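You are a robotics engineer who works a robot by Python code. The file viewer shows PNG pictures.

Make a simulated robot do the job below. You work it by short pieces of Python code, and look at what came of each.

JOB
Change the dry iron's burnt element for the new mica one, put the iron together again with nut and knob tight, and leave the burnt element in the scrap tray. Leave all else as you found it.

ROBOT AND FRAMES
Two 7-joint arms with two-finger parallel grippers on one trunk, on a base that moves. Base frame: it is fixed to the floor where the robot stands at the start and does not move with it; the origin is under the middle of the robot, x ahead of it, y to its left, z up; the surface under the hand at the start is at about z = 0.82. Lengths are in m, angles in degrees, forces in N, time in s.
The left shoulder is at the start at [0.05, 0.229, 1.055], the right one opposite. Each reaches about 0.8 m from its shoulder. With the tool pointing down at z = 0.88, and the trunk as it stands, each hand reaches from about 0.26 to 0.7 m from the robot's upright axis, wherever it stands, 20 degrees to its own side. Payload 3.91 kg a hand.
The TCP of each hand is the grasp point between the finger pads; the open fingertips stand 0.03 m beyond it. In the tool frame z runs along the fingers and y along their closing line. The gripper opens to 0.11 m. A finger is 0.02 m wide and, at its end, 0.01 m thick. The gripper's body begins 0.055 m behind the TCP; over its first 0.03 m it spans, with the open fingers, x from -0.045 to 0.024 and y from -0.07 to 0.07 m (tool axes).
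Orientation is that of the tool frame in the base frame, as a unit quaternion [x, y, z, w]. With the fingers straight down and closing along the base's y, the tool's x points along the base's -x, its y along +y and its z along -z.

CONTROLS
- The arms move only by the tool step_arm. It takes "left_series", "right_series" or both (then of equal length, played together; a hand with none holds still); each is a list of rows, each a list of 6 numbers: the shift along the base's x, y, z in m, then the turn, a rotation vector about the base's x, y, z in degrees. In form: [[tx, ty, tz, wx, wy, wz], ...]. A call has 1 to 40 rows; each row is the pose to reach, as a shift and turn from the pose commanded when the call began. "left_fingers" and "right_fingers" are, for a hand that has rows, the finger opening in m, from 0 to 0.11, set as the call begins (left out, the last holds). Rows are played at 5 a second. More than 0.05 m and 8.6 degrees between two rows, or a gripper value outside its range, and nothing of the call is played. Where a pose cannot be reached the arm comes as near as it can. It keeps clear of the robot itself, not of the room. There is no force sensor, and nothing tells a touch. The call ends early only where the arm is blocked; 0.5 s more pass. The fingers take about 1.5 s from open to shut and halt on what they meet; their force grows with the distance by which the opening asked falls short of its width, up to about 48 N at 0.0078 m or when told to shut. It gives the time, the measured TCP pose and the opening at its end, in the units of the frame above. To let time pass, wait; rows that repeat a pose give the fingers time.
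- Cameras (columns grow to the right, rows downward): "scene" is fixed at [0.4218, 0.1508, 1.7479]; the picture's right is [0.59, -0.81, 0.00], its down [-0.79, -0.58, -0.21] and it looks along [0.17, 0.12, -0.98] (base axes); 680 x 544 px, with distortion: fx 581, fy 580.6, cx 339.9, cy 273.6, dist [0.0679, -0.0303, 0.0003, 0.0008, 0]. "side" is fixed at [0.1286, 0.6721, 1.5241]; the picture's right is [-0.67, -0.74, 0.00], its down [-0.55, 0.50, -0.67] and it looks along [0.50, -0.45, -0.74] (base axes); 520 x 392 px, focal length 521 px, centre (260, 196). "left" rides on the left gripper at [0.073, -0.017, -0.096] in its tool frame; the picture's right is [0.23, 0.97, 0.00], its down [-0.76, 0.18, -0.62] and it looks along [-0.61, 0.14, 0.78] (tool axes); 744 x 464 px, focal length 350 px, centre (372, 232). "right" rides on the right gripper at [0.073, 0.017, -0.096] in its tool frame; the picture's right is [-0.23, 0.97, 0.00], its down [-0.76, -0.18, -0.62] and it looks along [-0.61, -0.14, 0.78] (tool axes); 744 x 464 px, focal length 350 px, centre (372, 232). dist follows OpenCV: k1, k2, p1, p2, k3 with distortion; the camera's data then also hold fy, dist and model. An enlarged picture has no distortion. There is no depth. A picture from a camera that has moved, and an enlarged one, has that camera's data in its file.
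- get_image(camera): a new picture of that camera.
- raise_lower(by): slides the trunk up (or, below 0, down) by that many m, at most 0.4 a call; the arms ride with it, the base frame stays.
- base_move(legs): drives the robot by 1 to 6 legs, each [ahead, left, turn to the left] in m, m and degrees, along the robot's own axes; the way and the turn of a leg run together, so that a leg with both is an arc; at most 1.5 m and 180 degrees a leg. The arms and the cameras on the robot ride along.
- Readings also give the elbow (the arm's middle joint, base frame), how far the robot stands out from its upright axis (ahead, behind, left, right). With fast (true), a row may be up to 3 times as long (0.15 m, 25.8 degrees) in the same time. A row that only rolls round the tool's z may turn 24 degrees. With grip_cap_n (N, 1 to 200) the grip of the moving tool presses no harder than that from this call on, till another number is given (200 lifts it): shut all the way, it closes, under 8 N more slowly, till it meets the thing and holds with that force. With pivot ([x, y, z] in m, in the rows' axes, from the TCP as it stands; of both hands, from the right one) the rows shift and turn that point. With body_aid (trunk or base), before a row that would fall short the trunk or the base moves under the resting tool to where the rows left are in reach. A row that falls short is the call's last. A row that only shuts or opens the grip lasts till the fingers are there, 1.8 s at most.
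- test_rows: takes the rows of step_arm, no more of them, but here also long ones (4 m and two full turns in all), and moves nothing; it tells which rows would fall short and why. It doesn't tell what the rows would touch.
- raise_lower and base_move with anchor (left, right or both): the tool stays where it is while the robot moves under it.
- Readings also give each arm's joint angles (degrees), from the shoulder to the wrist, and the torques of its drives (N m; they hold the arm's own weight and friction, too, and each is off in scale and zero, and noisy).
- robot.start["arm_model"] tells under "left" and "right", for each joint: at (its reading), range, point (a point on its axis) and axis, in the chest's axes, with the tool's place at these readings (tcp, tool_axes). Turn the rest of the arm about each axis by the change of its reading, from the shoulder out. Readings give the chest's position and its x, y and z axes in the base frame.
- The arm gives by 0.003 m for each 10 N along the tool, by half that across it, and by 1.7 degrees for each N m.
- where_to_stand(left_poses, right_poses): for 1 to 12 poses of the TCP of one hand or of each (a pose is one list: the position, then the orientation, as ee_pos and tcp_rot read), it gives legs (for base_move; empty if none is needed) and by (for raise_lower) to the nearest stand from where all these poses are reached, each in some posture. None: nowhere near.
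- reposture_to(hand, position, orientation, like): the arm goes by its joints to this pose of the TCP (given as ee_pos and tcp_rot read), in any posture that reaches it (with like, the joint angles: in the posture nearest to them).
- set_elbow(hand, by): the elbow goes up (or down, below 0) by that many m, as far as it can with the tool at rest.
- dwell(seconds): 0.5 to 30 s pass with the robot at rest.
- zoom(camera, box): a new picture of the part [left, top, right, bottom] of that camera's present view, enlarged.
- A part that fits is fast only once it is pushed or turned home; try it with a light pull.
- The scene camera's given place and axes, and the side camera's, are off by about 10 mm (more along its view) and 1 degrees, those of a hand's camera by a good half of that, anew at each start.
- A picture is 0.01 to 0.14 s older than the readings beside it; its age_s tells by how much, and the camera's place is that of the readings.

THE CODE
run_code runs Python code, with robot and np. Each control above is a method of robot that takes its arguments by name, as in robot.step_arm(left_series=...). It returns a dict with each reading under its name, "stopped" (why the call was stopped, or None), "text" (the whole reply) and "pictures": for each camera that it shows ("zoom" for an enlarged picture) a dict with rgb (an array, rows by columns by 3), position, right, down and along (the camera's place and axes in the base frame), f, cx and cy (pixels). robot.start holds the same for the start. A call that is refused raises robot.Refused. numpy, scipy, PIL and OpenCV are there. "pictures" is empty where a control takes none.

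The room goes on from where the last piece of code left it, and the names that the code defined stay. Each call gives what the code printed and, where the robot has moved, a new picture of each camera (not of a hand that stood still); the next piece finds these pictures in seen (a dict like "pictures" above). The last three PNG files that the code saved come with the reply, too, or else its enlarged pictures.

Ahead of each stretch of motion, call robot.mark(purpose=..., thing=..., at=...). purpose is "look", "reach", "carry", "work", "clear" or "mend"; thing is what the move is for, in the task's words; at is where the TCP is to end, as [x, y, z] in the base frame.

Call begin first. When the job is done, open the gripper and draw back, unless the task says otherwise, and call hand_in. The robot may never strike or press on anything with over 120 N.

Request:
begin()

```text
The code runs in /workdir/runs/start0.
t: 0.0
left_ee_pos: [0.3403, 0.3564, 1.0635]
left_tcp_rot: [-0.001, 1.0, 0.0, 0.0]
left_finger_gap: 0.1099
left_joint angles: [-3.7, 119.0, 24.9, 112.1, 124.5, -95.9, 31.5]
left_joint torques: [5.92, 7.85, 5.15, -3.29, 0.04, 0.09, -0.02]
left_elbow: [0.0782, 0.4979, 1.2083]
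right_ee_pos: [0.411, 0.0659, 1.0011]
right_tcp_rot: [0.0, 1.0, 0.0, 0.0]
right_finger_gap: 0.11
right_joint angles: [90.2, -1.7, -64.6, 82.3, 86.5, -115.2, 83.2]
right_joint torques: [11.17, -0.01, 3.9, 0.44, -0.14, 0.06, 0.12]
right_elbow: [0.3602, -0.2048, 1.0647]
trunk travel left (down, up): [-0.275, 0.228]
robot x, y, heading: [-0.0009, 0.0015, 0.0]
stands out: [0.456, 0.295, 0.569, 0.295]
chest position: [-0.0005, -0.0001, 1.0549]
chest axes: [[1.0, 0.0, 0.0], [0.0, 1.0, 0.0], [0.0, 0.0, 1.0]]
at 0 s; pictures: scene, right, left, side
```

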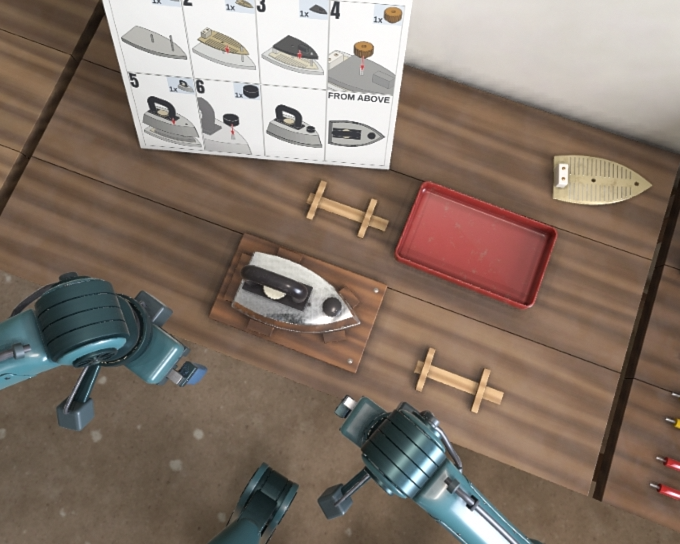

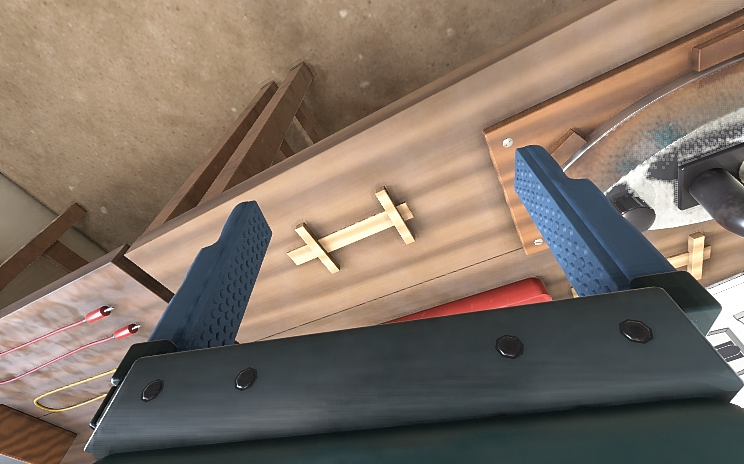

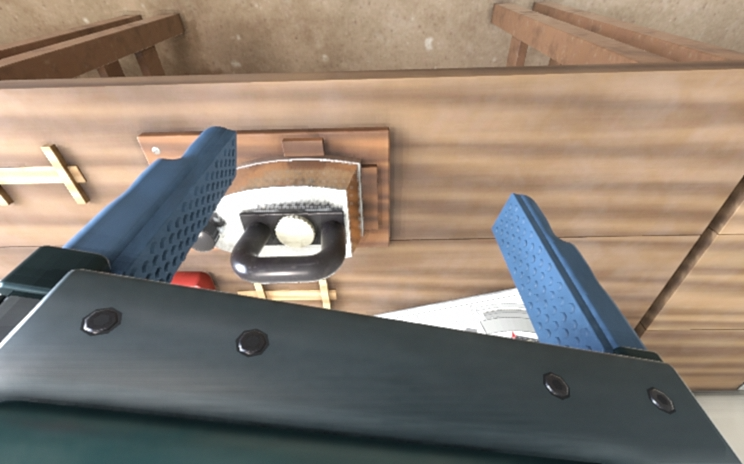

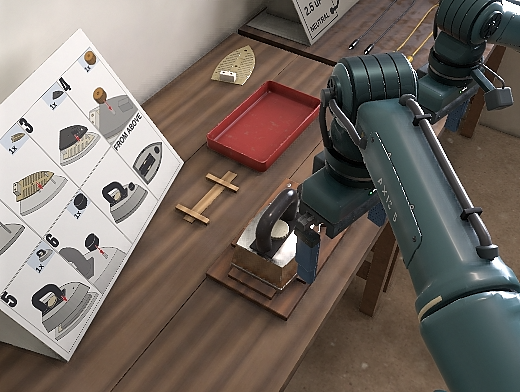

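```python
from PIL import Image
import cv2
def save(p,name):
    Image.fromarray(p['rgb']).save(name)
print(robot.start.keys())
print(robot.start['arm_model'])
r=robot.zoom(camera='scene',box=[100,0,420,180]); save(r['pictures']['zoom'],'z1.png')
r=robot.zoom(camera='scene',box=[200,220,400,380]); save(r['pictures']['zoom'],'z2.png')
r=robot.zoom(camera='side',box=[0,20,200,370]); save(r['pictures']['zoom'],'z3.png')
print({k:v for k,v in r['pictures']['zoom'].items() if k!='rgb'})
print({k:{kk:vv for kk,vv in v.items() if kk!='rgb'} for k,v in robot.start['pictures'].items()})
```

```text
dict_keys(['stopped', 'text', 't', 'left_ee_pos', 'left_tcp_rot', 'left_finger_gap', 'left_joint angles', 'left_joint torques', 'left_elbow', 'right_ee_pos', 'right_tcp_rot', 'right_finger_gap', 'right_joint angles', 'right_joint torques', 'right_elbow', 'trunk travel left (down, up)', 'robot x, y, heading', 'stands out', 'chest position', 'chest axes', 'pictures', 'arm_model'])
{'left': {'at': [-3.74, 119.02, 24.88, 112.09, 124.54, -95.91, 31.45], 'range': [[-66.0, 170.0], [-23.0, 147.0], [-147.0, 147.0], [2.0, 144.0], [-164.0, 164.0], [-115.0, 115.0], [-172.0, 172.0]], 'point': [[0.05, 0.1646, 0.0], [0.05, 0.229, 0.0], [0.0529, 0.3103, 0.045], [0.0784, 0.496, 0.1562], [0.1675, 0.4609, 0.1774], [0.3407, 0.3553, 0.1985], [0.3408, 0.3553, 0.1435]], 'axis': [[0.0, -1.0, 0.0], [0.9979, 0.0, -0.0653], [-0.0317, -0.8744, -0.4841], [0.368, 0.4401, -0.8191], [-0.8492, 0.5179, -0.1033], [-0.5207, -0.8537, -0.0004], [-0.0005, -0.0001, 1.0]], 'slides': [False, False, False, False, False, False, False], 'tcp': [0.3408, 0.3553, 0.0085], 'tool_axes': [[-1.0, -0.0013, -0.0005], [-0.0013, 1.0, 0.0001], [0.0005, 0.0001, -1.0]]}, 'right': {'at': [90.15, -1.72, -64.6, 82.25, 86.49, -115.17, 83.22], 'range':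 [[-66.0, 170.0], [-23.0, 147.0], [-147.0, 147.0], [2.0, 144.0], [-164.0, 164.0], [-115.0, 115.0], [-172.0, 172.0]], 'point': [[0.05, -0.1646, 0.0], [0.05, -0.229, 0.0], [0.143, -0.2262, 0.0002], [0.3593, -0.2016, 0.0094], [0.3894, -0.1172, 0.0491], [0.4112, 0.0661, 0.1359], [0.4112, 0.0661, 0.0809]], 'axis': [[0.0, -1.0, 0.0], [0.0027, 0.0, -1.0], [0.9995, 0.03, 0.0027], [0.0105, -0.4287, 0.9034], [0.1068, 0.8988, 0.4252], [0.993, -0.118, 0.0002], [0.0002, 0.0, -1.0]], 'slides': [False, False, False, False, False, False, False], 'tcp': [0.4112, 0.0661, -0.0541], 'tool_axes': [[-1.0, 0.0001, -0.0002], [0.0001, 1.0, 0.0], [0.0002, 0.0, -1.0]]}}
{'position': array([0.1286, 0.6721, 1.5241]), 'right': array([-0.6702, -0.7421,  0.    ]), 'down': array([-0.5494,  0.4962, -0.6723]), 'along': array([ 0.4989, -0.4506, -0.7403]), 'f': 583.7, 'cx': 291.2, 'cy': 197.1, 'age_s': 0.098}
{'scene': {'position': array([0.4218, 0.1508, 1.7479]), 'right': array([ 0.5895, -0.8078,  0.    ]), 'down': array([-0.79  , -0.5765, -0.2088]), 'along': array([ 0.1686,  0.1231, -0.978 ]), 'f': 581.0, 'cx': 339.9, 'cy': 273.6, 'fy': 580.6, 'dist': array([ 0.0679, -0.0303,  0.0003,  0.0008,  0.    ]), 'model': 'radial', 'age_s': 0.096}, 'right': {'position': array([0.3379, 0.0835, 1.0964]), 'right': array([0.2266, 0.974 , 0.0011]), 'down': array([ 0.7615, -0.1778,  0.6232]), 'along': array([ 0.6072, -0.1405, -0.7821]), 'f': 350.3, 'cx': 372.0, 'cy': 232.0, 'age_s': 0.014}, 'left': {'position': array([0.2693, 0.3387, 1.1589]), 'right': array([-0.2273,  0.9739,  0.0012]), 'down': array([0.7614, 0.177 , 0.6235]), 'along': array([ 0.607 ,  0.1426, -0.7818]), 'f': 350.3, 'cx': 372.0, 'cy': 232.0, 'age_s': 0.031}, 'side': {'position': array([0.1286, 0.6721, 1.5241]), 'right': array([-0.6702, -0.7421,  0.    ]),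 'down': array([-0.5494,  0.4962, -0.6723]), 'along': array([ 0.4989, -0.4506, -0.7403]), 'f': 521.2, 'cx': 260.0, 'cy': 196.0, 'age_s': 0.098}}
at 0 s; pictures: z1.png, z2.png, z3.png
```

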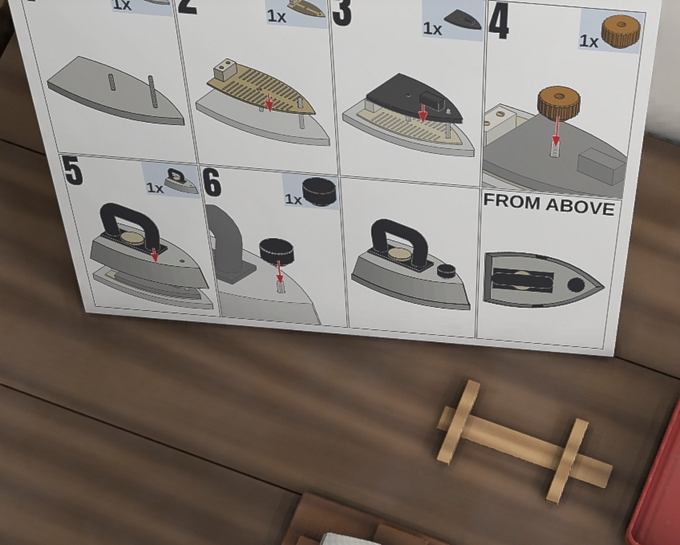

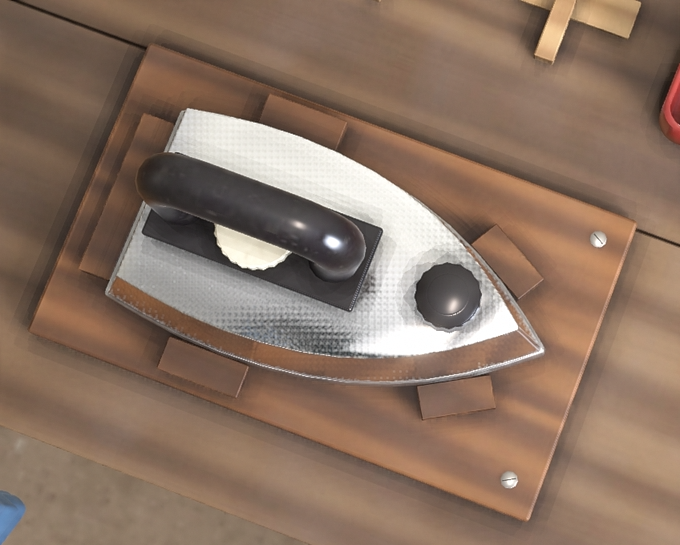

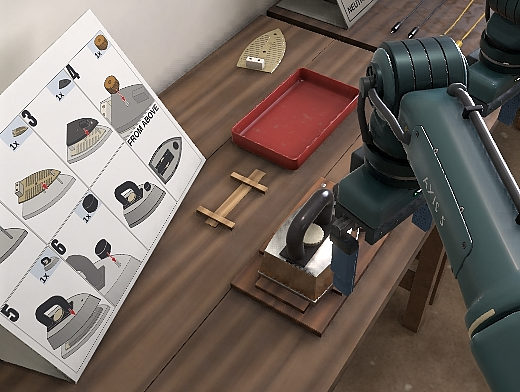

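```python
r=robot.zoom(camera='scene',box=[110,0,270,90]); save(r['pictures']['zoom'],'z1.png')
r=robot.zoom(camera='scene',box=[255,0,410,100]); save(r['pictures']['zoom'],'z2.png')
r=robot.zoom(camera='scene',box=[130,65,280,165]); save(r['pictures']['zoom'],'z3.png')
```

```text
at 0 s; pictures: z1.png, z2.png, z3.png
```

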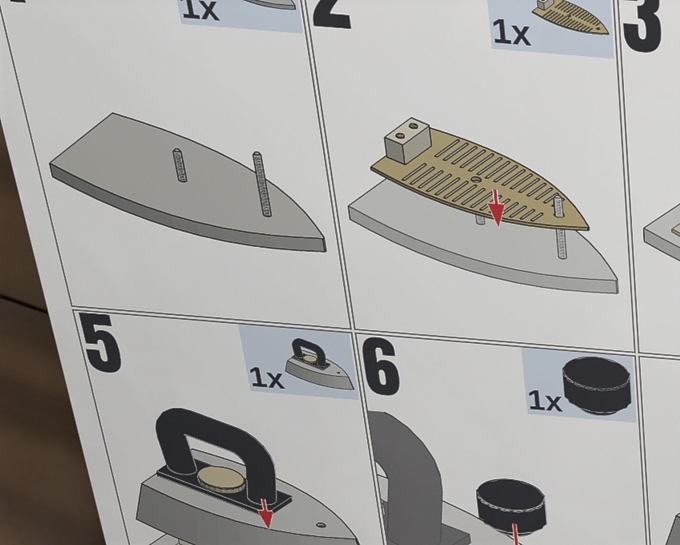

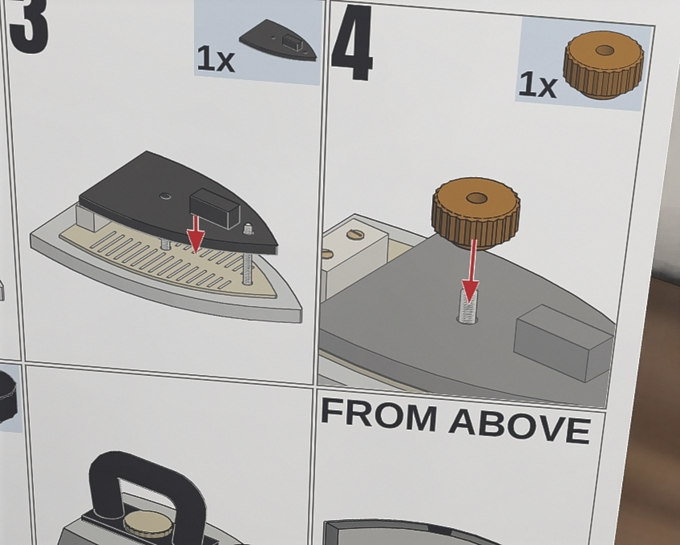

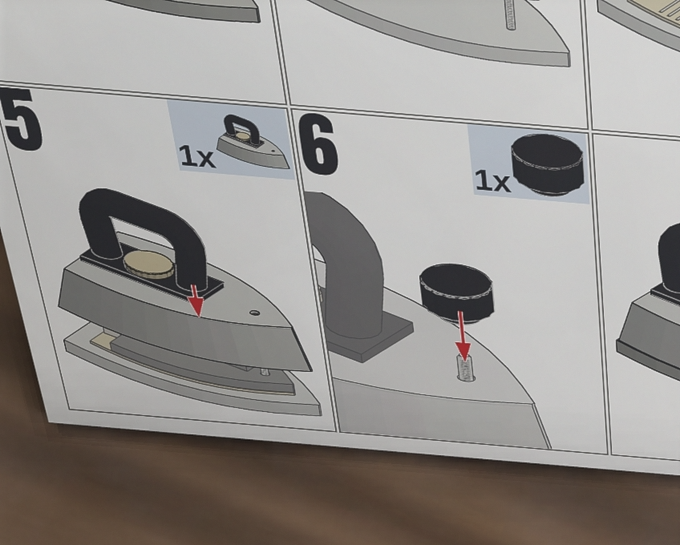

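```python
r=robot.zoom(camera='scene',box=[540,130,665,230]); save(r['pictures']['zoom'],'z1.png')
r=robot.zoom(camera='side',box=[200,170,340,320]); save(r['pictures']['zoom'],'z2.png')
r=robot.zoom(camera='side',box=[190,30,290,100]); save(r['pictures']['zoom'],'z3.png')
```

```text
at 0 s; pictures: z1.png, z2.png, z3.png
```

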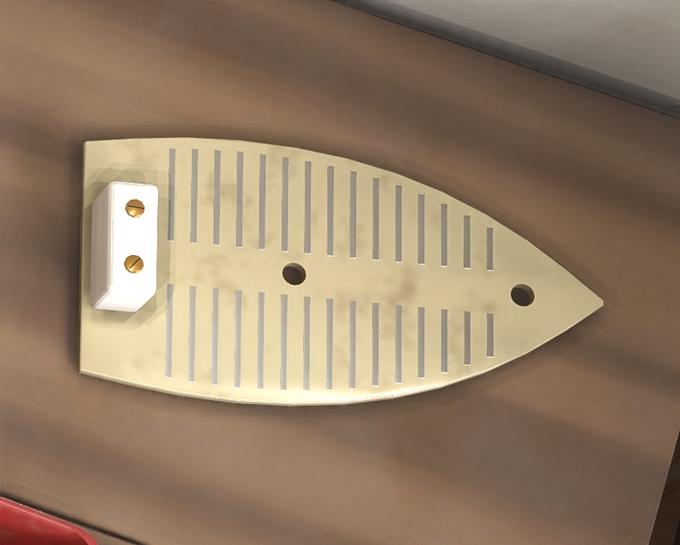

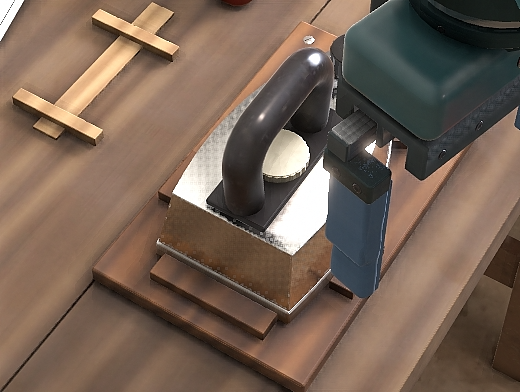

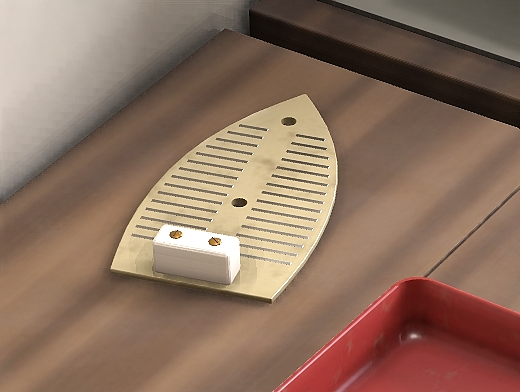

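```python
from scipy.spatial.transform import Rotation as Rot
from scipy.optimize import least_squares
P0=robot.start['pictures']
def camR(p):
    R=np.array([p['right'],p['down'],p['along']],float).T
    u,s,vt=np.linalg.svd(R); return u@vt
def ray(p,uv):
    uv=np.array(uv,float)
    if 'dist' in p and p['dist'] is not None:
        K=np.array([[p['f'],0,p['cx']],[0,p.get('fy',p['f']),p['cy']],[0,0,1]])
        xy=cv2.undistortPoints(uv.reshape(1,1,2),K,np.array(p['dist'],float)).ravel()
    else:
        xy=np.array([(uv[0]-p['cx'])/p['f'],(uv[1]-p['cy'])/p.get('fy',p['f'])])
    d=camR(p)@np.array([xy[0],xy[1],1]); return np.array(p['position'],float),d/np.linalg.norm(d)
def onz(p,uv,z):
    o,d=ray(p,uv); return o+d*(z-o[2])/d[2]
def proj(p,X):
    X=np.atleast_2d(X); c=(X-np.array(p['position']))@camR(p)
    x=c[:,0]/c[:,2]; y=c[:,1]/c[:,2]
    if 'dist' in p and p['dist'] is not None:
        k1,k2,p1,p2,k3=p['dist']; r2=x*x+y*y; g=1+k1*r2+k2*r2**2+k3*r2**3
        x,y=x*g+2*p1*x*y+p2*(r2+2*x*x), y*g+p1*(r2+2*y*y)+2*p2*x*y
    return np.squeeze(np.c_[x*p['f']+p['cx'],y*p.get('fy',p['f'])+p['cy']])
def tri(obs):
    A=np.zeros((3,3));b=np.zeros(3)
    for p,uv in obs:
        o,d=ray(p,uv);M=np.eye(3)-np.outer(d,d);A+=M;b+=M@o
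    X=np.linalg.solve(A,b)
    return X,[np.round(proj(p,X)-np.array(uv),1) for p,uv in obs]
np.set_printoptions(precision=4,suppress=True,linewidth=150)
S=P0['scene'];D=P0['side'];L=P0['left'];Rr=P0['right']
for n,uv,z in [('knob',(332,306),.89),('tip',(360,322),.84),('heelL',(242,251),.88),('heelR',(231,305),.84),('restA1',(322,182),.83),('restA2',(361,236),.83),('restB1',(431,349),.83),('restB2',(474,412),.83),('tray',(478,243),.82),('elem block',(563,175),.84),('elem tip',(652,185),.82),('board1',(244,233),.835),('board2',(387,285),.835),('board3',(355,372),.835),('board4',(210,316),.835),('man',(390,168),.82),('man2',(141,149),.82)]:
    print(n,onz(S,uv,z))
print(tri([(S,(376,290)),(Rr,(538,242))]))
print(tri([(S,(350,361)),(Rr,(507,143)),(L,(156,151))]))
print(tri([(S,(210,316)),(L,(389,128)),(D,(286,320))]))
print(tri([(S,(244,233)),(L,(390,242)),(D,(207,274))]))
```

```text
knob [0.5228 0.2391 0.89  ]
tip [0.5342 0.1938 0.84  ]
heelL [0.5114 0.4026 0.88  ]
heelR [0.4363 0.3739 0.84  ]
restA1 [0.6888 0.3827 0.83  ]
restA2 [0.6513 0.2756 0.83  ]
restB1 [0.5666 0.0798 0.83  ]
restB2 [ 0.5261 -0.0263  0.83  ]
tray [0.7573 0.1145 0.82  ]
elem block [0.9274 0.0673 0.84  ]
elem tip [ 1.0078 -0.0613  0.82  ]
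board1 [0.5418 0.4317 0.835 ]
board2 [0.6085 0.1939 0.835 ]
board3 [0.4671 0.155  0.835 ]
board4 [0.4032 0.3909 0.835 ]
man [0.7797 0.307  0.82  ]
man2 [0.5576 0.6674 0.82  ]
(array([0.595 , 0.1993, 0.8274]), [array([3. , 0.6]), array([ 4.8, -2.4])])
(array([0.4754, 0.1652, 0.832 ]), [array([2.8, 2.8]), array([ 3.7, -4.8]), array([3.2, 4.6])])
(array([0.3964, 0.388 , 0.8247]), [array([0.2, 5.4]), array([ 1.9, -0.3]), array([-5. , -2.3])])
(array([0.5363, 0.4265, 0.8291]), [array([1. , 5.4]), array([1.8, 0.7]), array([-4.3, -1.6])])
at 0 s; pictures: none, as the robot has not moved
```

```python
import pickle
Z={}
def zoom(cam,box,name,show=True,grid=True):
    r=robot.zoom(camera=cam,box=[int(b) for b in box]); p=r['pictures']['zoom']; p['cam']=cam
    p['read']={k:v for k,v in r.items() if k not in('pictures','text')}
    Z[name]=p
    if show: view(p,name,grid=grid)
    return p
def view(p,name,pts=None,grid=True,sc=1.5,lines=None):
    im=cv2.resize(np.ascontiguousarray(p['rgb']),None,fx=sc,fy=sc,interpolation=cv2.INTER_CUBIC)
    h,w=p['rgb'].shape[:2]
    T=lambda q:(int(round(((q[0]+.5)*sc-.5)*16)),int(round(((q[1]+.5)*sc-.5)*16)))
    if grid:
        for x in range(0,w,50):
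            for y in range(0,h,50):
                cv2.circle(im,T((x,y)),16,(0,255,255),-1,cv2.LINE_AA,4)
            cv2.putText(im,str(x),(int(x*sc)-10,12),0,.4,(0,255,0),1,cv2.LINE_AA)
        for y in range(50,h,50): cv2.putText(im,str(y),(2,int(y*sc)+4),0,.4,(0,255,0),1,cv2.LINE_AA)
    if pts is not None:
        for q in np.atleast_2d(pts):
            if abs(q).max()<5000: cv2.circle(im,T(q),40,(255,0,0),1,cv2.LINE_AA,4)
    if lines is not None:
        for l in lines:
            cv2.polylines(im,[np.array([T(q) for q in l])],False,(255,0,255),1,cv2.LINE_AA,4)
    Image.fromarray(im).save(name+'.png')
zoom('left',[130,110,410,290],'L0a')
zoom('right',[470,20,744,260],'R0a')
p=zoom('scene',[200,220,400,380],'S0a')
print(p['read'].keys())
```

```text
dict_keys(['stopped', '3.41 times; it has an f, cx and cy of its own'])
at 0 s; pictures: L0a.png, R0a.png, S0a.png
```

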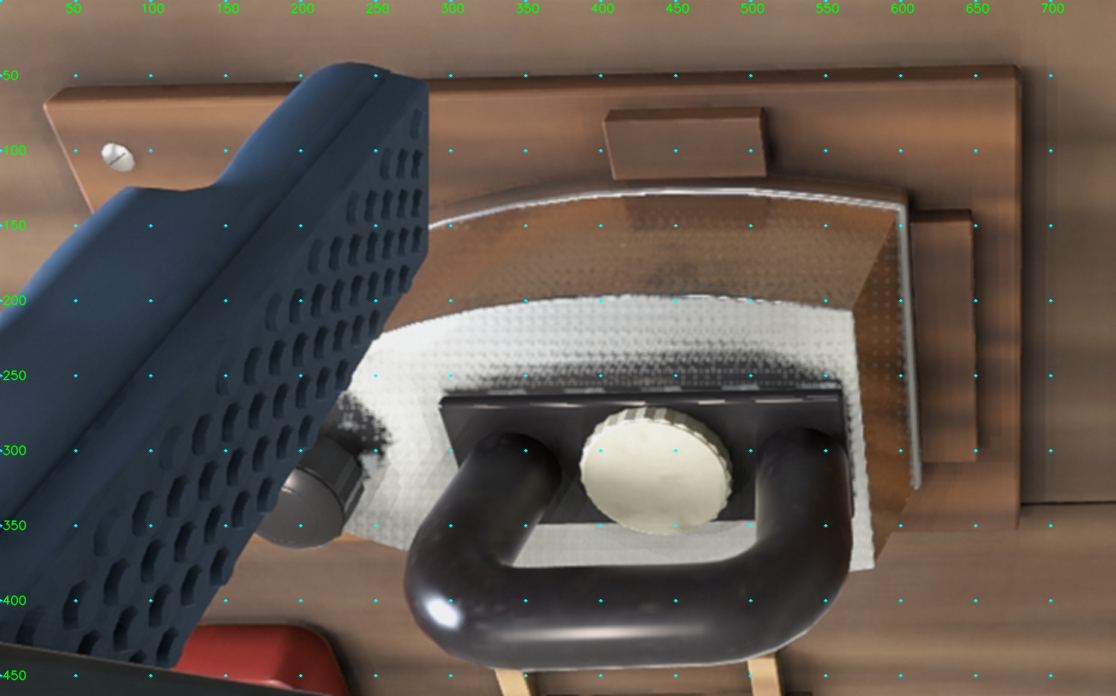

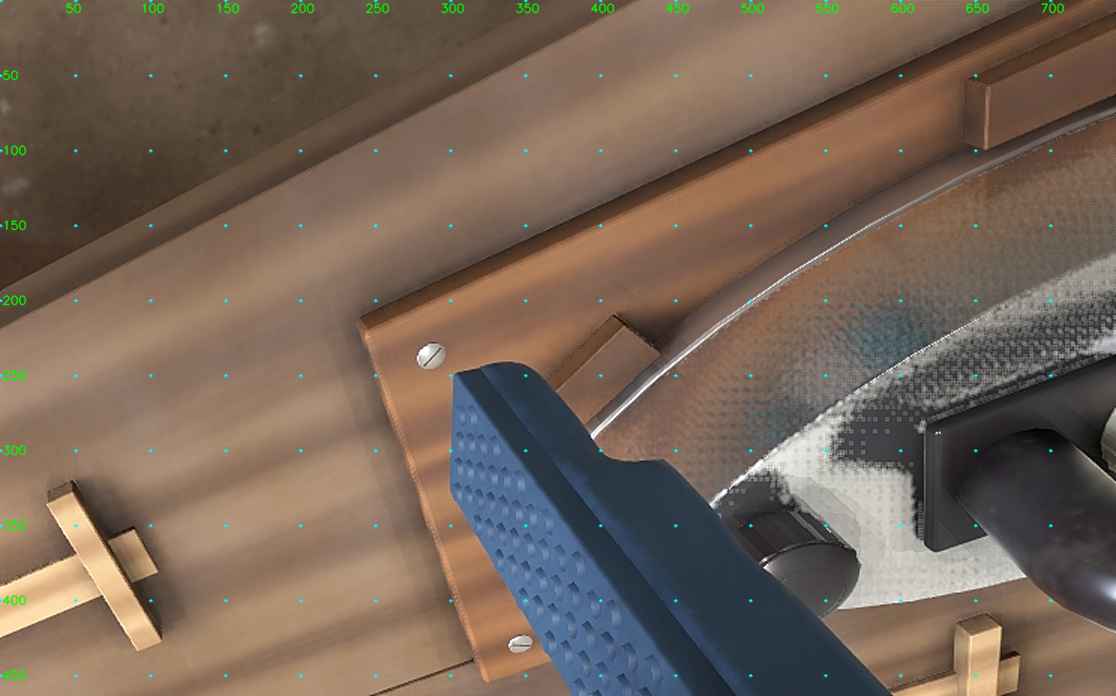

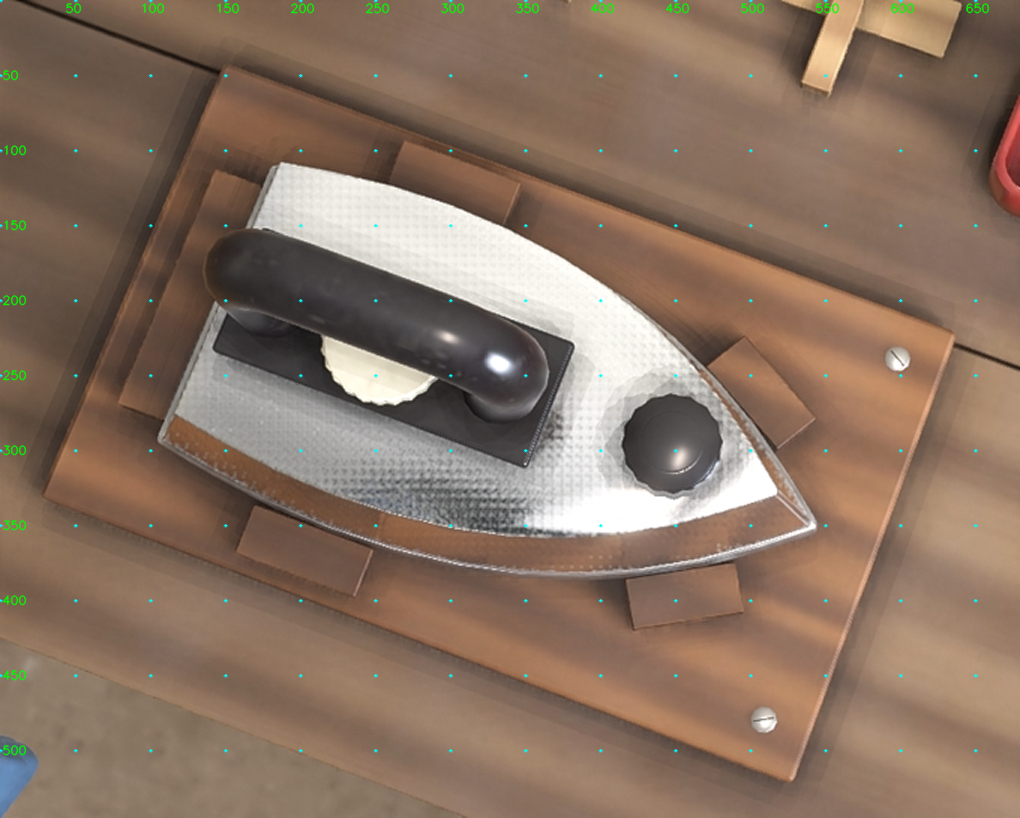

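```python
zoom('side',[165,160,345,325],'D0a')
zoom('scene',[290,165,410,255],'S0b')
zoom('scene',[400,335,520,425],'S0c')
```

```text
at 0 s; pictures: D0a.png, S0b.png, S0c.png
```

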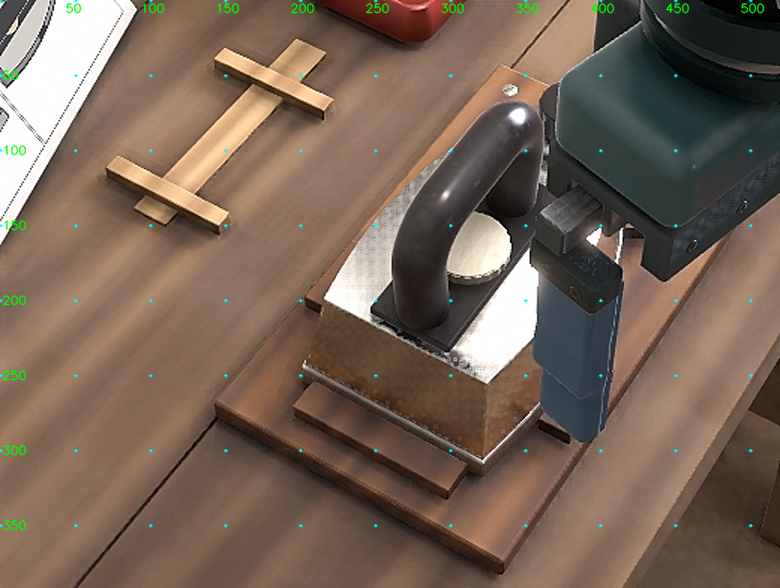

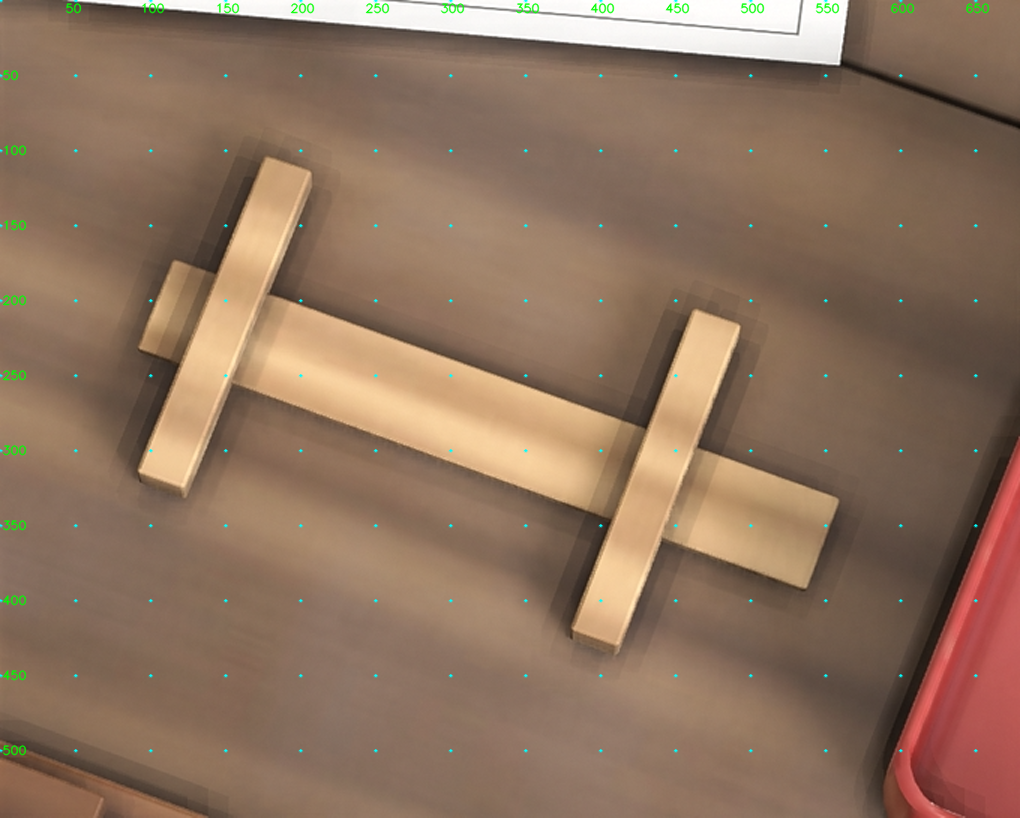

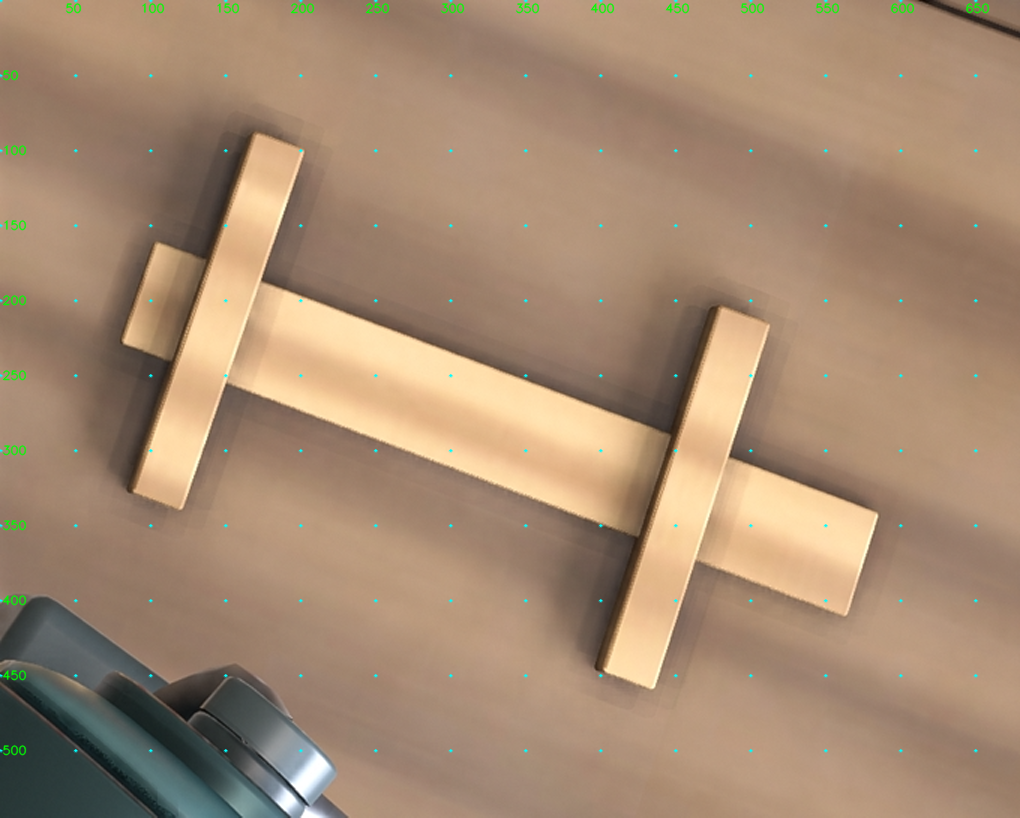

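```python
zoom('right',[270,170,430,290],'R0b')
zoom('left',[0,120,170,220],'L0b')
zoom('scene',[540,130,665,230],'S0d')
```

```text
at 0 s; pictures: R0b.png, L0b.png, S0d.png
```

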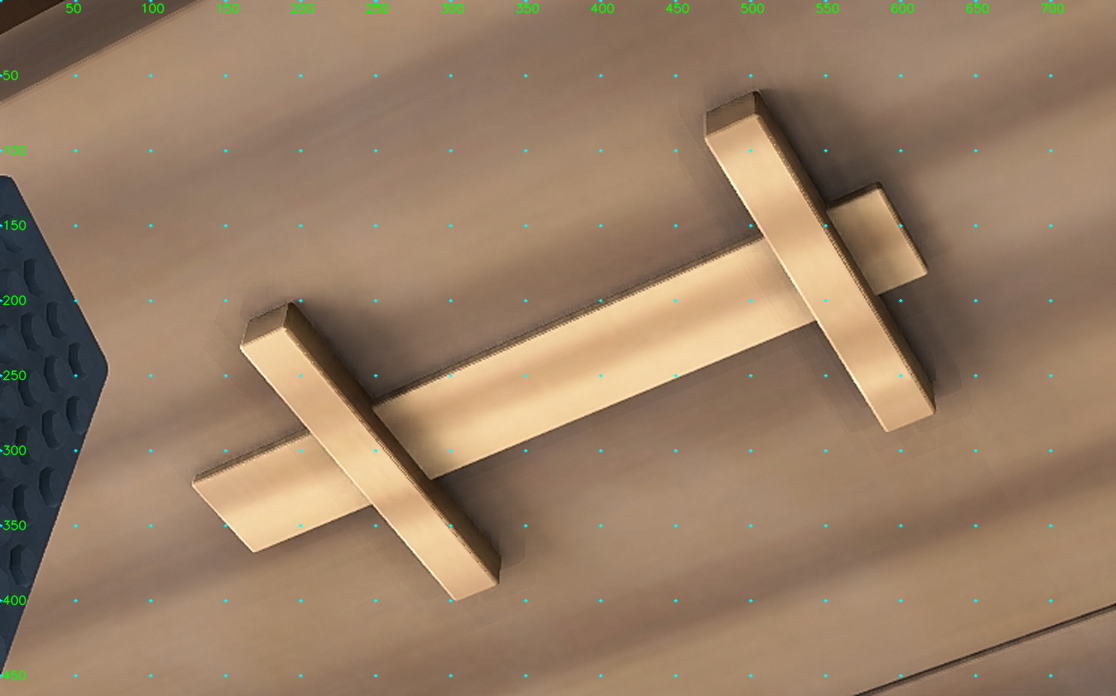

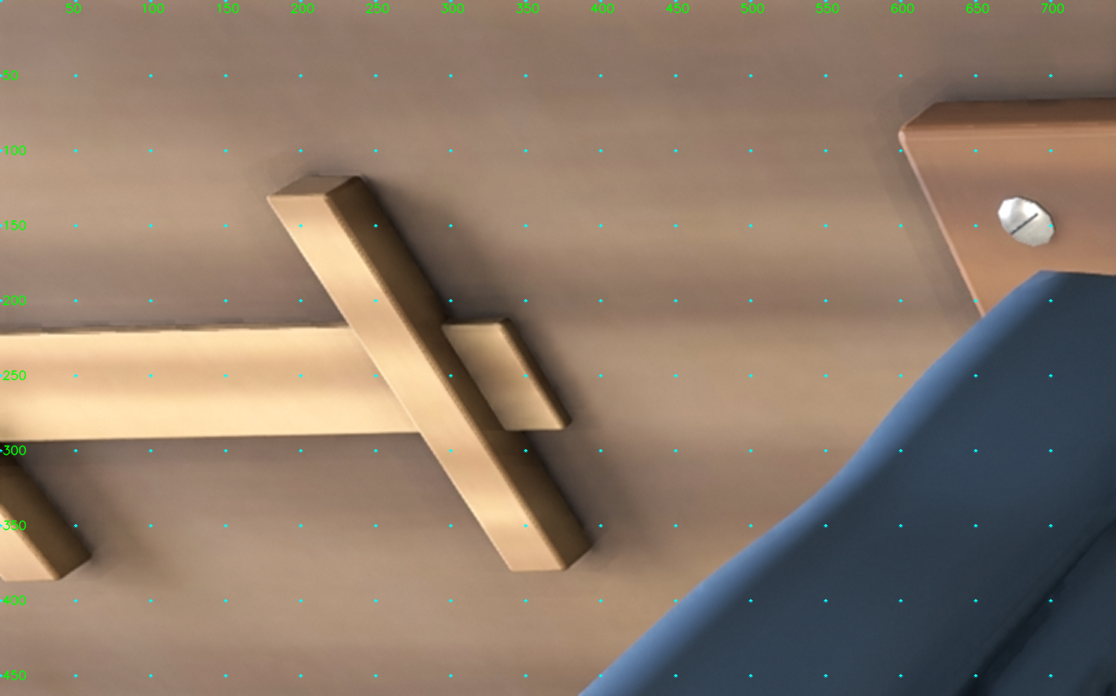

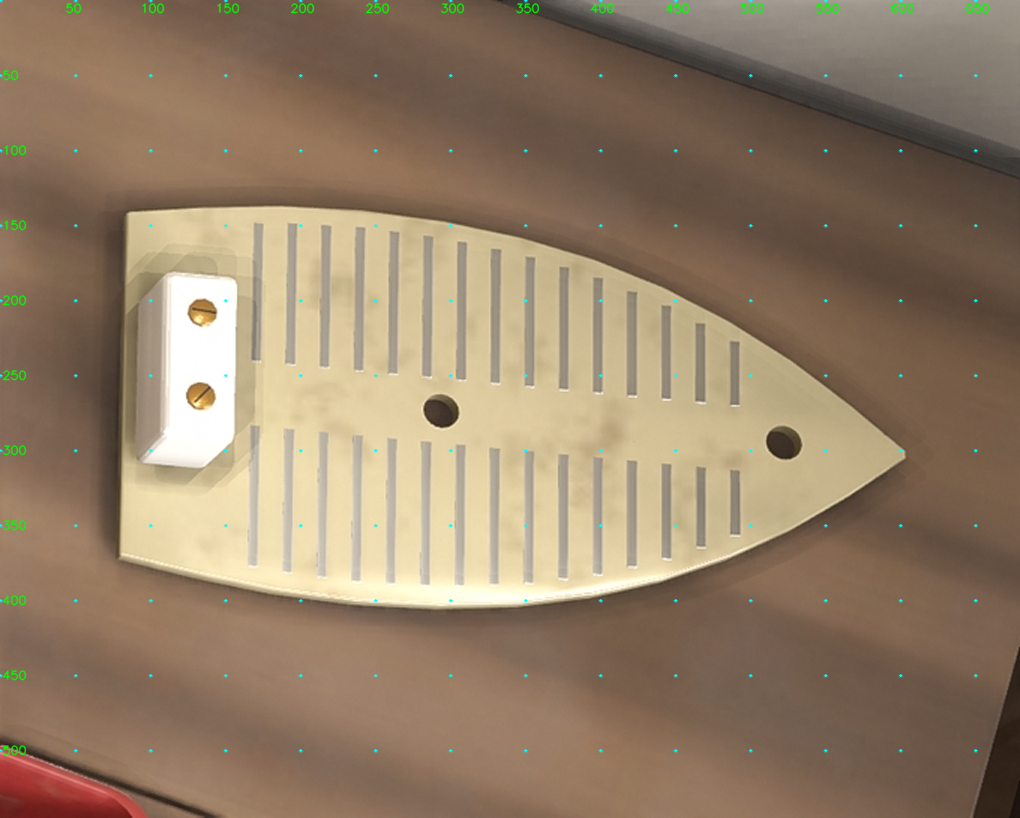

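```python
zoom('side',[190,30,290,100],'D0b')
zoom('side',[160,160,260,235],'D0c')
zoom('scene',[120,280,400,544],'S0e')
```

```text
at 0 s; pictures: D0b.png, D0c.png, S0e.png
```

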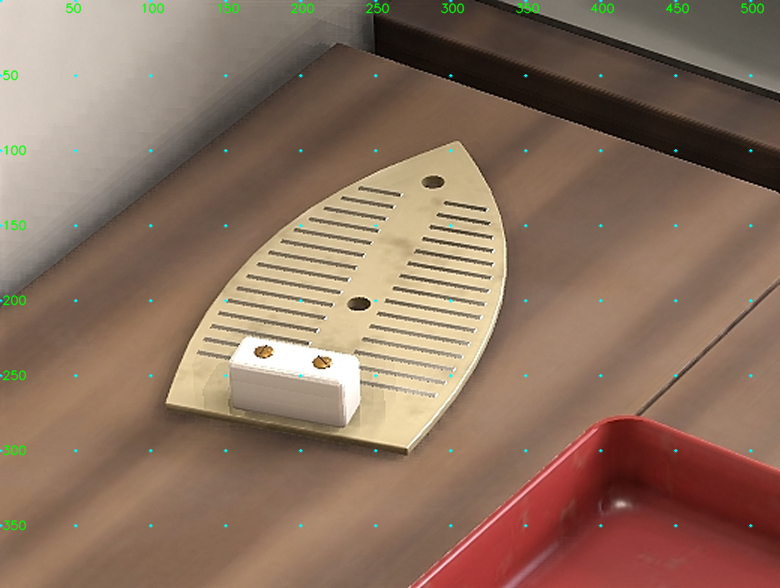

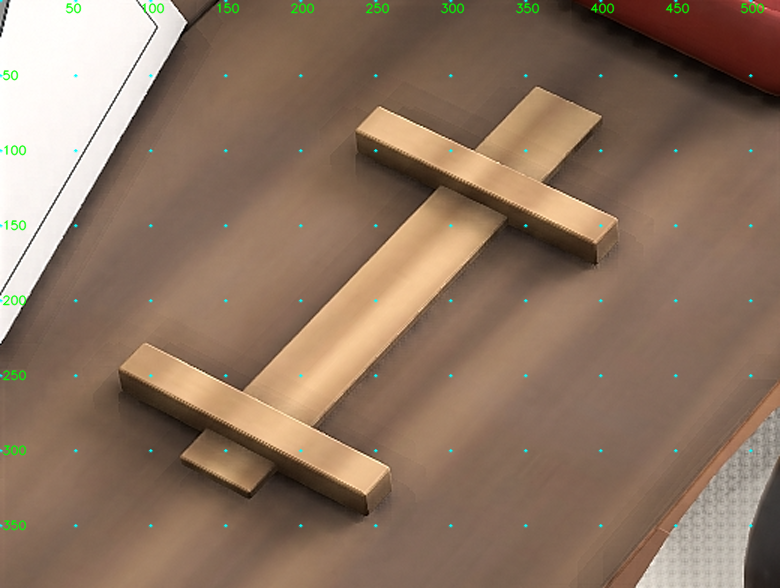

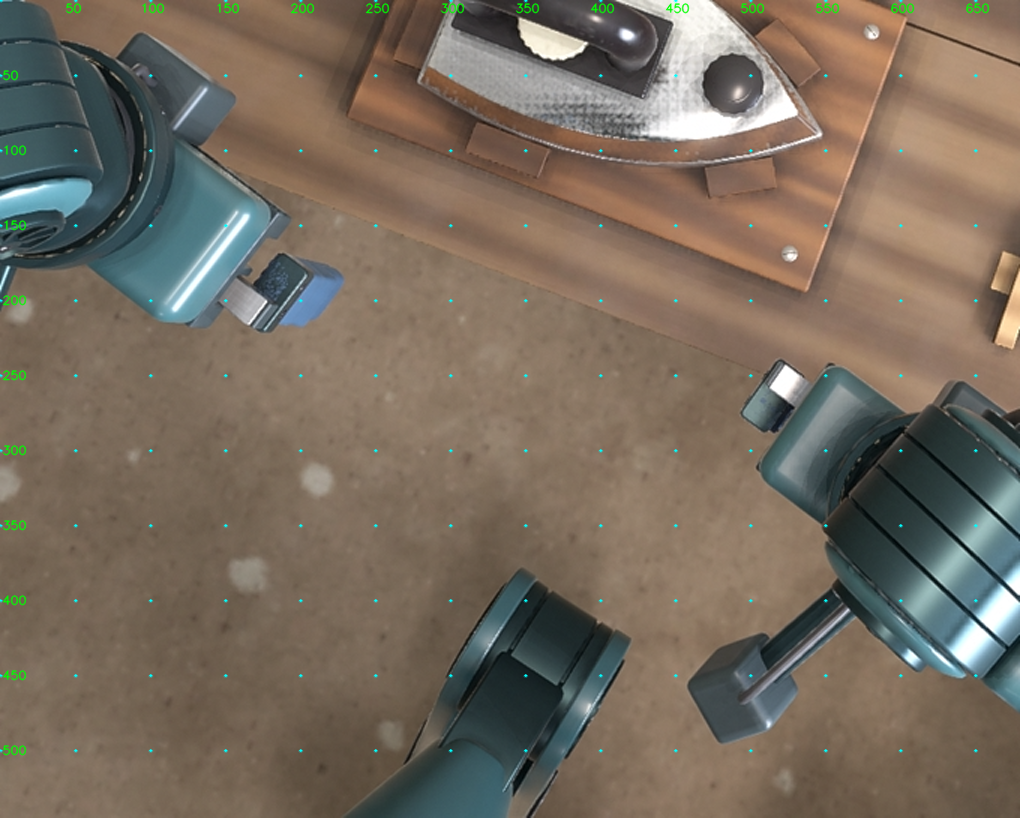

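```python
OBS={}
def ob(name,**kw):
    OBS.setdefault(name,{}).update(kw)
ob('bNL',S0a=(44,495),L0a=(1019,80),D0a=(503,563));ob('bFL',S0a=(224,68),L0a=(1018,528),D0a=(216,405))
ob('bFR',S0a=(954,331),R0a=(485,682),D0a=(505,65));ob('bNR',S0a=(793,780),R0a=(359,327),L0b=(899,134))
ob('sN',S0a=(763,719),R0a=(430,356),L0b=(1026,221));ob('sF',S0a=(897,359),R0a=(520,644),D0a=(510,90))
ob('nb1',S0a=(237,548),L0a=(762,117));ob('nb2',S0a=(357,595),L0a=(605,120),R0a=(989,85));ob('nb3',S0a=(373,549),L0a=(613,180),R0a=(985,150));ob('nb4',S0a=(256,506),L0a=(767,177))
ob('hbN',S0a=(119,403),L0a=(972,220),D0a=(449,487));ob('hbF',S0a=(215,171),L0a=(976,461),D0a=(294,405))
ob('cTN',S0a=(175,415),L0a=(853,312),D0a=(486,384));ob('cTF',S0a=(281,163),L0a=(874,568),D0a=(324,300))
ob('hp1',S0a=(214,348),L0a=(841,397),D0a=(447,347));ob('hp2',S0a=(526,465),L0a=(441,406),R0a=(937,432));ob('hp3',S0a=(573,343),R0a=(934,551))
ob('B1fl',S0c=(254,133),R0b=(935,411),L0b=(565,569));ob('B1fr',S0c=(304,150),R0b=(887,432),L0b=(512,571));ob('B1nl',S0c=(131,490),R0b=(757,114),L0b=(327,195));ob('B1nr',S0c=(181,509),R0b=(706,138),L0b=(268,198))
ob('B2fl',S0c=(719,306),R0b=(498,583),L0b=(57,579));ob('B2fr',S0c=(770,324),R0b=(456,601));ob('B2nl',S0c=(602,669),R0b=(285,328));ob('B2nr',S0c=(654,688),R0b=(241,347))
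ob('A1fl',S0b=(266,156),D0c=(120,369));ob('A1fr',S0b=(312,172),D0c=(146,343));ob('A1nl',S0b=(139,471),D0c=(366,498));ob('A1nr',S0b=(186,488),D0c=(390,468))
ob('A2fl',S0b=(694,309),D0c=(356,131));ob('A2fr',S0b=(741,324),D0c=(379,107));ob('A2nl',S0b=(572,627),D0c=(597,245));ob('A2nr',S0b=(618,644),D0c=(617,218))
ob('man',S0b=(840,65),D0c=(187,22))
ob('eF',S0d=(127,212),D0b=(166,403));ob('eN',S0d=(120,556),D0b=(407,449));ob('eT',S0d=(906,455),D0b=(458,141));ob('eH1',S0d=(441,411),D0b=(359,303));ob('eH2',S0d=(783,442),D0b=(433,181))
ob('eSF',S0d=(202,312),D0b=(263,351));ob('eSN',S0d=(201,396),D0b=(322,362))
LEV={'board':['bNL','bFL','bFR','bNR'],'screw':['sN','sF'],'blk':['nb1','nb2','nb3','nb4','hbN','hbF'],'ctop':['cTN','cTF'],'hp':['hp1','hp2','hp3'],
 'rest':[k for k in OBS if k[0] in 'AB' and k[1] in '12'],'el':['eF','eN','eT','eH1','eH2'],'es':['eSF','eSN']}
CAL={c:np.zeros(6) for c in['scene','side','left','right']}
SHOT={}
def shotkey(p): return (p['cam'],)+tuple(np.round(p['position'],4))+tuple(np.round(p['right'],3))
def cpose(p,cal=None,shot=None):
    cal=CAL if cal is None else cal; shot=SHOT if shot is None else shot
    if '_R' not in p: p['_R']=camR(p)
    R=p['_R'];d=cal[p['cam']]
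    t=np.array(p['position'])+R@d[:3]; R=R@Rot.from_rotvec(d[3:]).as_matrix()
    k=shotkey(p)
    if k in shot:
        e=shot[k]; t=t+e[:3]; R=Rot.from_rotvec(e[3:]).as_matrix()@R
    return t,R
def C(p,useshot=True):
    if isinstance(p,str): p=Z[p]
    t,R=cpose(p,shot=None if useshot else {}); q={k:v for k,v in p.items() if k!='_R'}; q['position']=t;q['right']=R[:,0];q['down']=R[:,1];q['along']=R[:,2]
    return q
d2p=lambda uv:(np.array(uv,float)+.5)/1.5
def PZ(n,uv,z): return onz(C(n),d2p(uv),z)
def TRI(**kw): return tri([(C(n),d2p(uv)) for n,uv in kw.items()])
def PJ(n,X): return proj(C(n),X)*1.5-.5
PTS={}
EXTRA=[]
def BA(verbose=True,sp=0.0006,sr=0.15):
    names=[n for n in OBS if len(OBS[n])>=2]
    for n in names:
        if n not in PTS: PTS[n]=TRI(**OBS[n])[0]
    cams=list(CAL); imgs=sorted({i for n in names for i in OBS[n]})
    shots=sorted({shotkey(Z[i]) for i in imgs if Z[i]['cam'] in('left','right')})
    x0=np.r_[np.concatenate([CAL[c] for c in cams]),np.concatenate([SHOT.get(s,np.zeros(6)) for s in shots]),np.concatenate([PTS[n] for n in names])]
    idx={n:i for i,n in enumerate(names)}
    by={i:([idx[n] for n in names if i in OBS[n]],np.array([d2p(OBS[n][i]) for n in names if i in OBS[n]])) for i in imgs}
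    def unpack(x):
        cal={c:x[6*i:6*i+6] for i,c in enumerate(cams)}; sh={s:x[24+6*i:30+6*i] for i,s in enumerate(shots)}
        return cal,sh,x[24+6*len(shots):].reshape(-1,3)
    def f(x,det=False):
        cal,sh,X=unpack(x); r=[];D={}
        for i in imgs:
            p=Z[i];t,R=cpose(p,cal,sh);c=(X[by[i][0]]-t)@R
            e=c[:,:2]/c[:,2:]*p['f']+[p['cx'],p['cy']]-by[i][1]
            sg=np.hypot(0.9,0.00025*p['f']/c[:,2:])
            r.append((e/sg).ravel());D[i]=e
        if det: return D
        for c in cams:
            s=(0.007,0.7) if c in('scene','side') else (0.0035,0.4)
            r.append(cal[c][:3]/s[0]/np.array([1,1,1.5]));r.append(cal[c][3:]/np.radians(s[1]))
        for s in shots: r.append(sh[s][:3]/sp);r.append(sh[s][3:]/np.radians(sr))
        for g in LEV.values():
            z=X[[idx[n] for n in g if n in idx],2]
            if len(z): r.append((z-z.mean())/0.0003)
        for e in EXTRA: r.append(np.atleast_1d(e(cal,sh,lambda n:X[idx[n]])))
        return np.concatenate(r)
    s=least_squares(f,x0,loss='soft_l1',f_scale=2,x_scale=0.001)
    cal,sh,X=unpack(s.x); CAL.update(cal);SHOT.update(sh)
    for n in names: PTS[n]=X[idx[n]]
    if verbose:
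        print('cost',s.cost,len(s.fun))
        for c in cams: print(c,CAL[c][:3]*1000,np.degrees(CAL[c][3:]))
        for k in shots: print(k[:4],np.round(SHOT[k][:3]*1000,2),np.round(np.degrees(SHOT[k][3:]),2))
        for i,e in f(s.x,True).items():
            j=np.argmax(np.linalg.norm(e,axis=1)); print(i,'rms',np.round(np.sqrt((e**2).mean()),2),'worst',names[by[i][0][j]],np.round(e[j],1))
    return s
s=BA()
for n in PTS: print(n,PTS[n])
```

```text
cost 34.23610313340698 278
scene [ 2.3415  3.5994 -2.4206] [-0.1533  0.209   0.2079]
side [-4.2444 -2.0129  6.5248] [ 0.1487 -0.2406  0.3191]
left [0.3478 1.4941 4.5657] [ 0.2898 -0.0266 -0.5824]
right [-0.753  -2.0058 -6.1481] [ 0.1038 -0.1823 -0.2652]
('left', np.float64(0.2693), np.float64(0.3387), np.float64(1.1589)) [ 0.06  0.03 -0.02] [-0.05  0.03  0.05]
('right', np.float64(0.3379), np.float64(0.0835), np.float64(1.0964)) [-0.09 -0.    0.02] [-0.04  0.02  0.01]
D0a rms 0.95 worst bFR [-3.3 -0.3]
D0b rms 0.32 worst eN [ 0.4 -0.5]
D0c rms 0.42 worst A2nl [-1.1 -0.5]
L0a rms 0.67 worst nb1 [-0.3  1.7]
L0b rms 0.6 worst bNR [-0.2 -2.1]
R0a rms 1.29 worst bNR [1.7 4.7]
R0b rms 0.37 worst B1nr [-0.9 -0. ]
S0a rms 0.68 worst nb2 [-2.   0.8]
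S0b rms 0.38 worst A2nl [-0.1  1.1]
S0c rms 0.37 worst B1nr [-0.5 -0.9]
S0d rms 0.21 worst eN [-0.4 -0.3]
bNL [0.3994 0.3858 0.8279]
bFL [0.5418 0.425  0.8279]
bFR [0.6081 0.1848 0.8279]
bNR [0.465  0.1454 0.8278]
sN [0.4745 0.1634 0.8301]
sF [0.5904 0.1949 0.8301]
nb1 [0.4209 0.325  0.8375]
nb2 [0.4309 0.2869 0.8375]
nb3 [0.4461 0.2906 0.8377]
nb4 [0.4356 0.3285 0.8376]
hbN [0.4357 0.3823 0.8376]
hbF [0.5122 0.4035 0.8376]
cTN [0.4423 0.3553 0.8824]
cTF [0.521  0.3766 0.8823]
hp1 [0.4644 0.357  0.8866]
hp2 [0.4905 0.2621 0.8866]
hp3 [0.5277 0.2721 0.8865]
B1fl [0.5656 0.0739 0.8252]
B1fr [0.5685 0.0648 0.8252]
B1nl [0.4989 0.0558 0.8252]
B1nr [0.5015 0.0467 0.8253]
B2fl [ 0.5894 -0.0131  0.8252]
B2fr [ 0.5922 -0.0223  0.8252]
B2nl [ 0.5226 -0.0313  0.8253]
B2nr [ 0.5252 -0.0405  0.8252]
A1fl [0.6908 0.3776 0.8253]
A1fr [0.6934 0.3684 0.8253]
A1nl [0.6237 0.3594 0.8252]
A1nr [0.6266 0.3501 0.8252]
A2fl [0.7145 0.2908 0.8253]
A2fr [0.7173 0.2816 0.8252]
A2nl [0.6475 0.2725 0.8252]
A2nr [0.6502 0.2634 0.8253]
man [0.7739 0.2971 0.8234]
eF [0.9569 0.0847 0.8204]
eN [0.8922 0.0468 0.8202]
eT [ 1.0054 -0.0725  0.8203]
eH1 [0.9576 0.0096 0.8204]
eH2 [ 0.993  -0.0507  0.8204]
eSF [0.9374 0.0624 0.8379]
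eSN [0.9218 0.0532 0.8378]
at 0 s; pictures: none, as the robot has not moved
```

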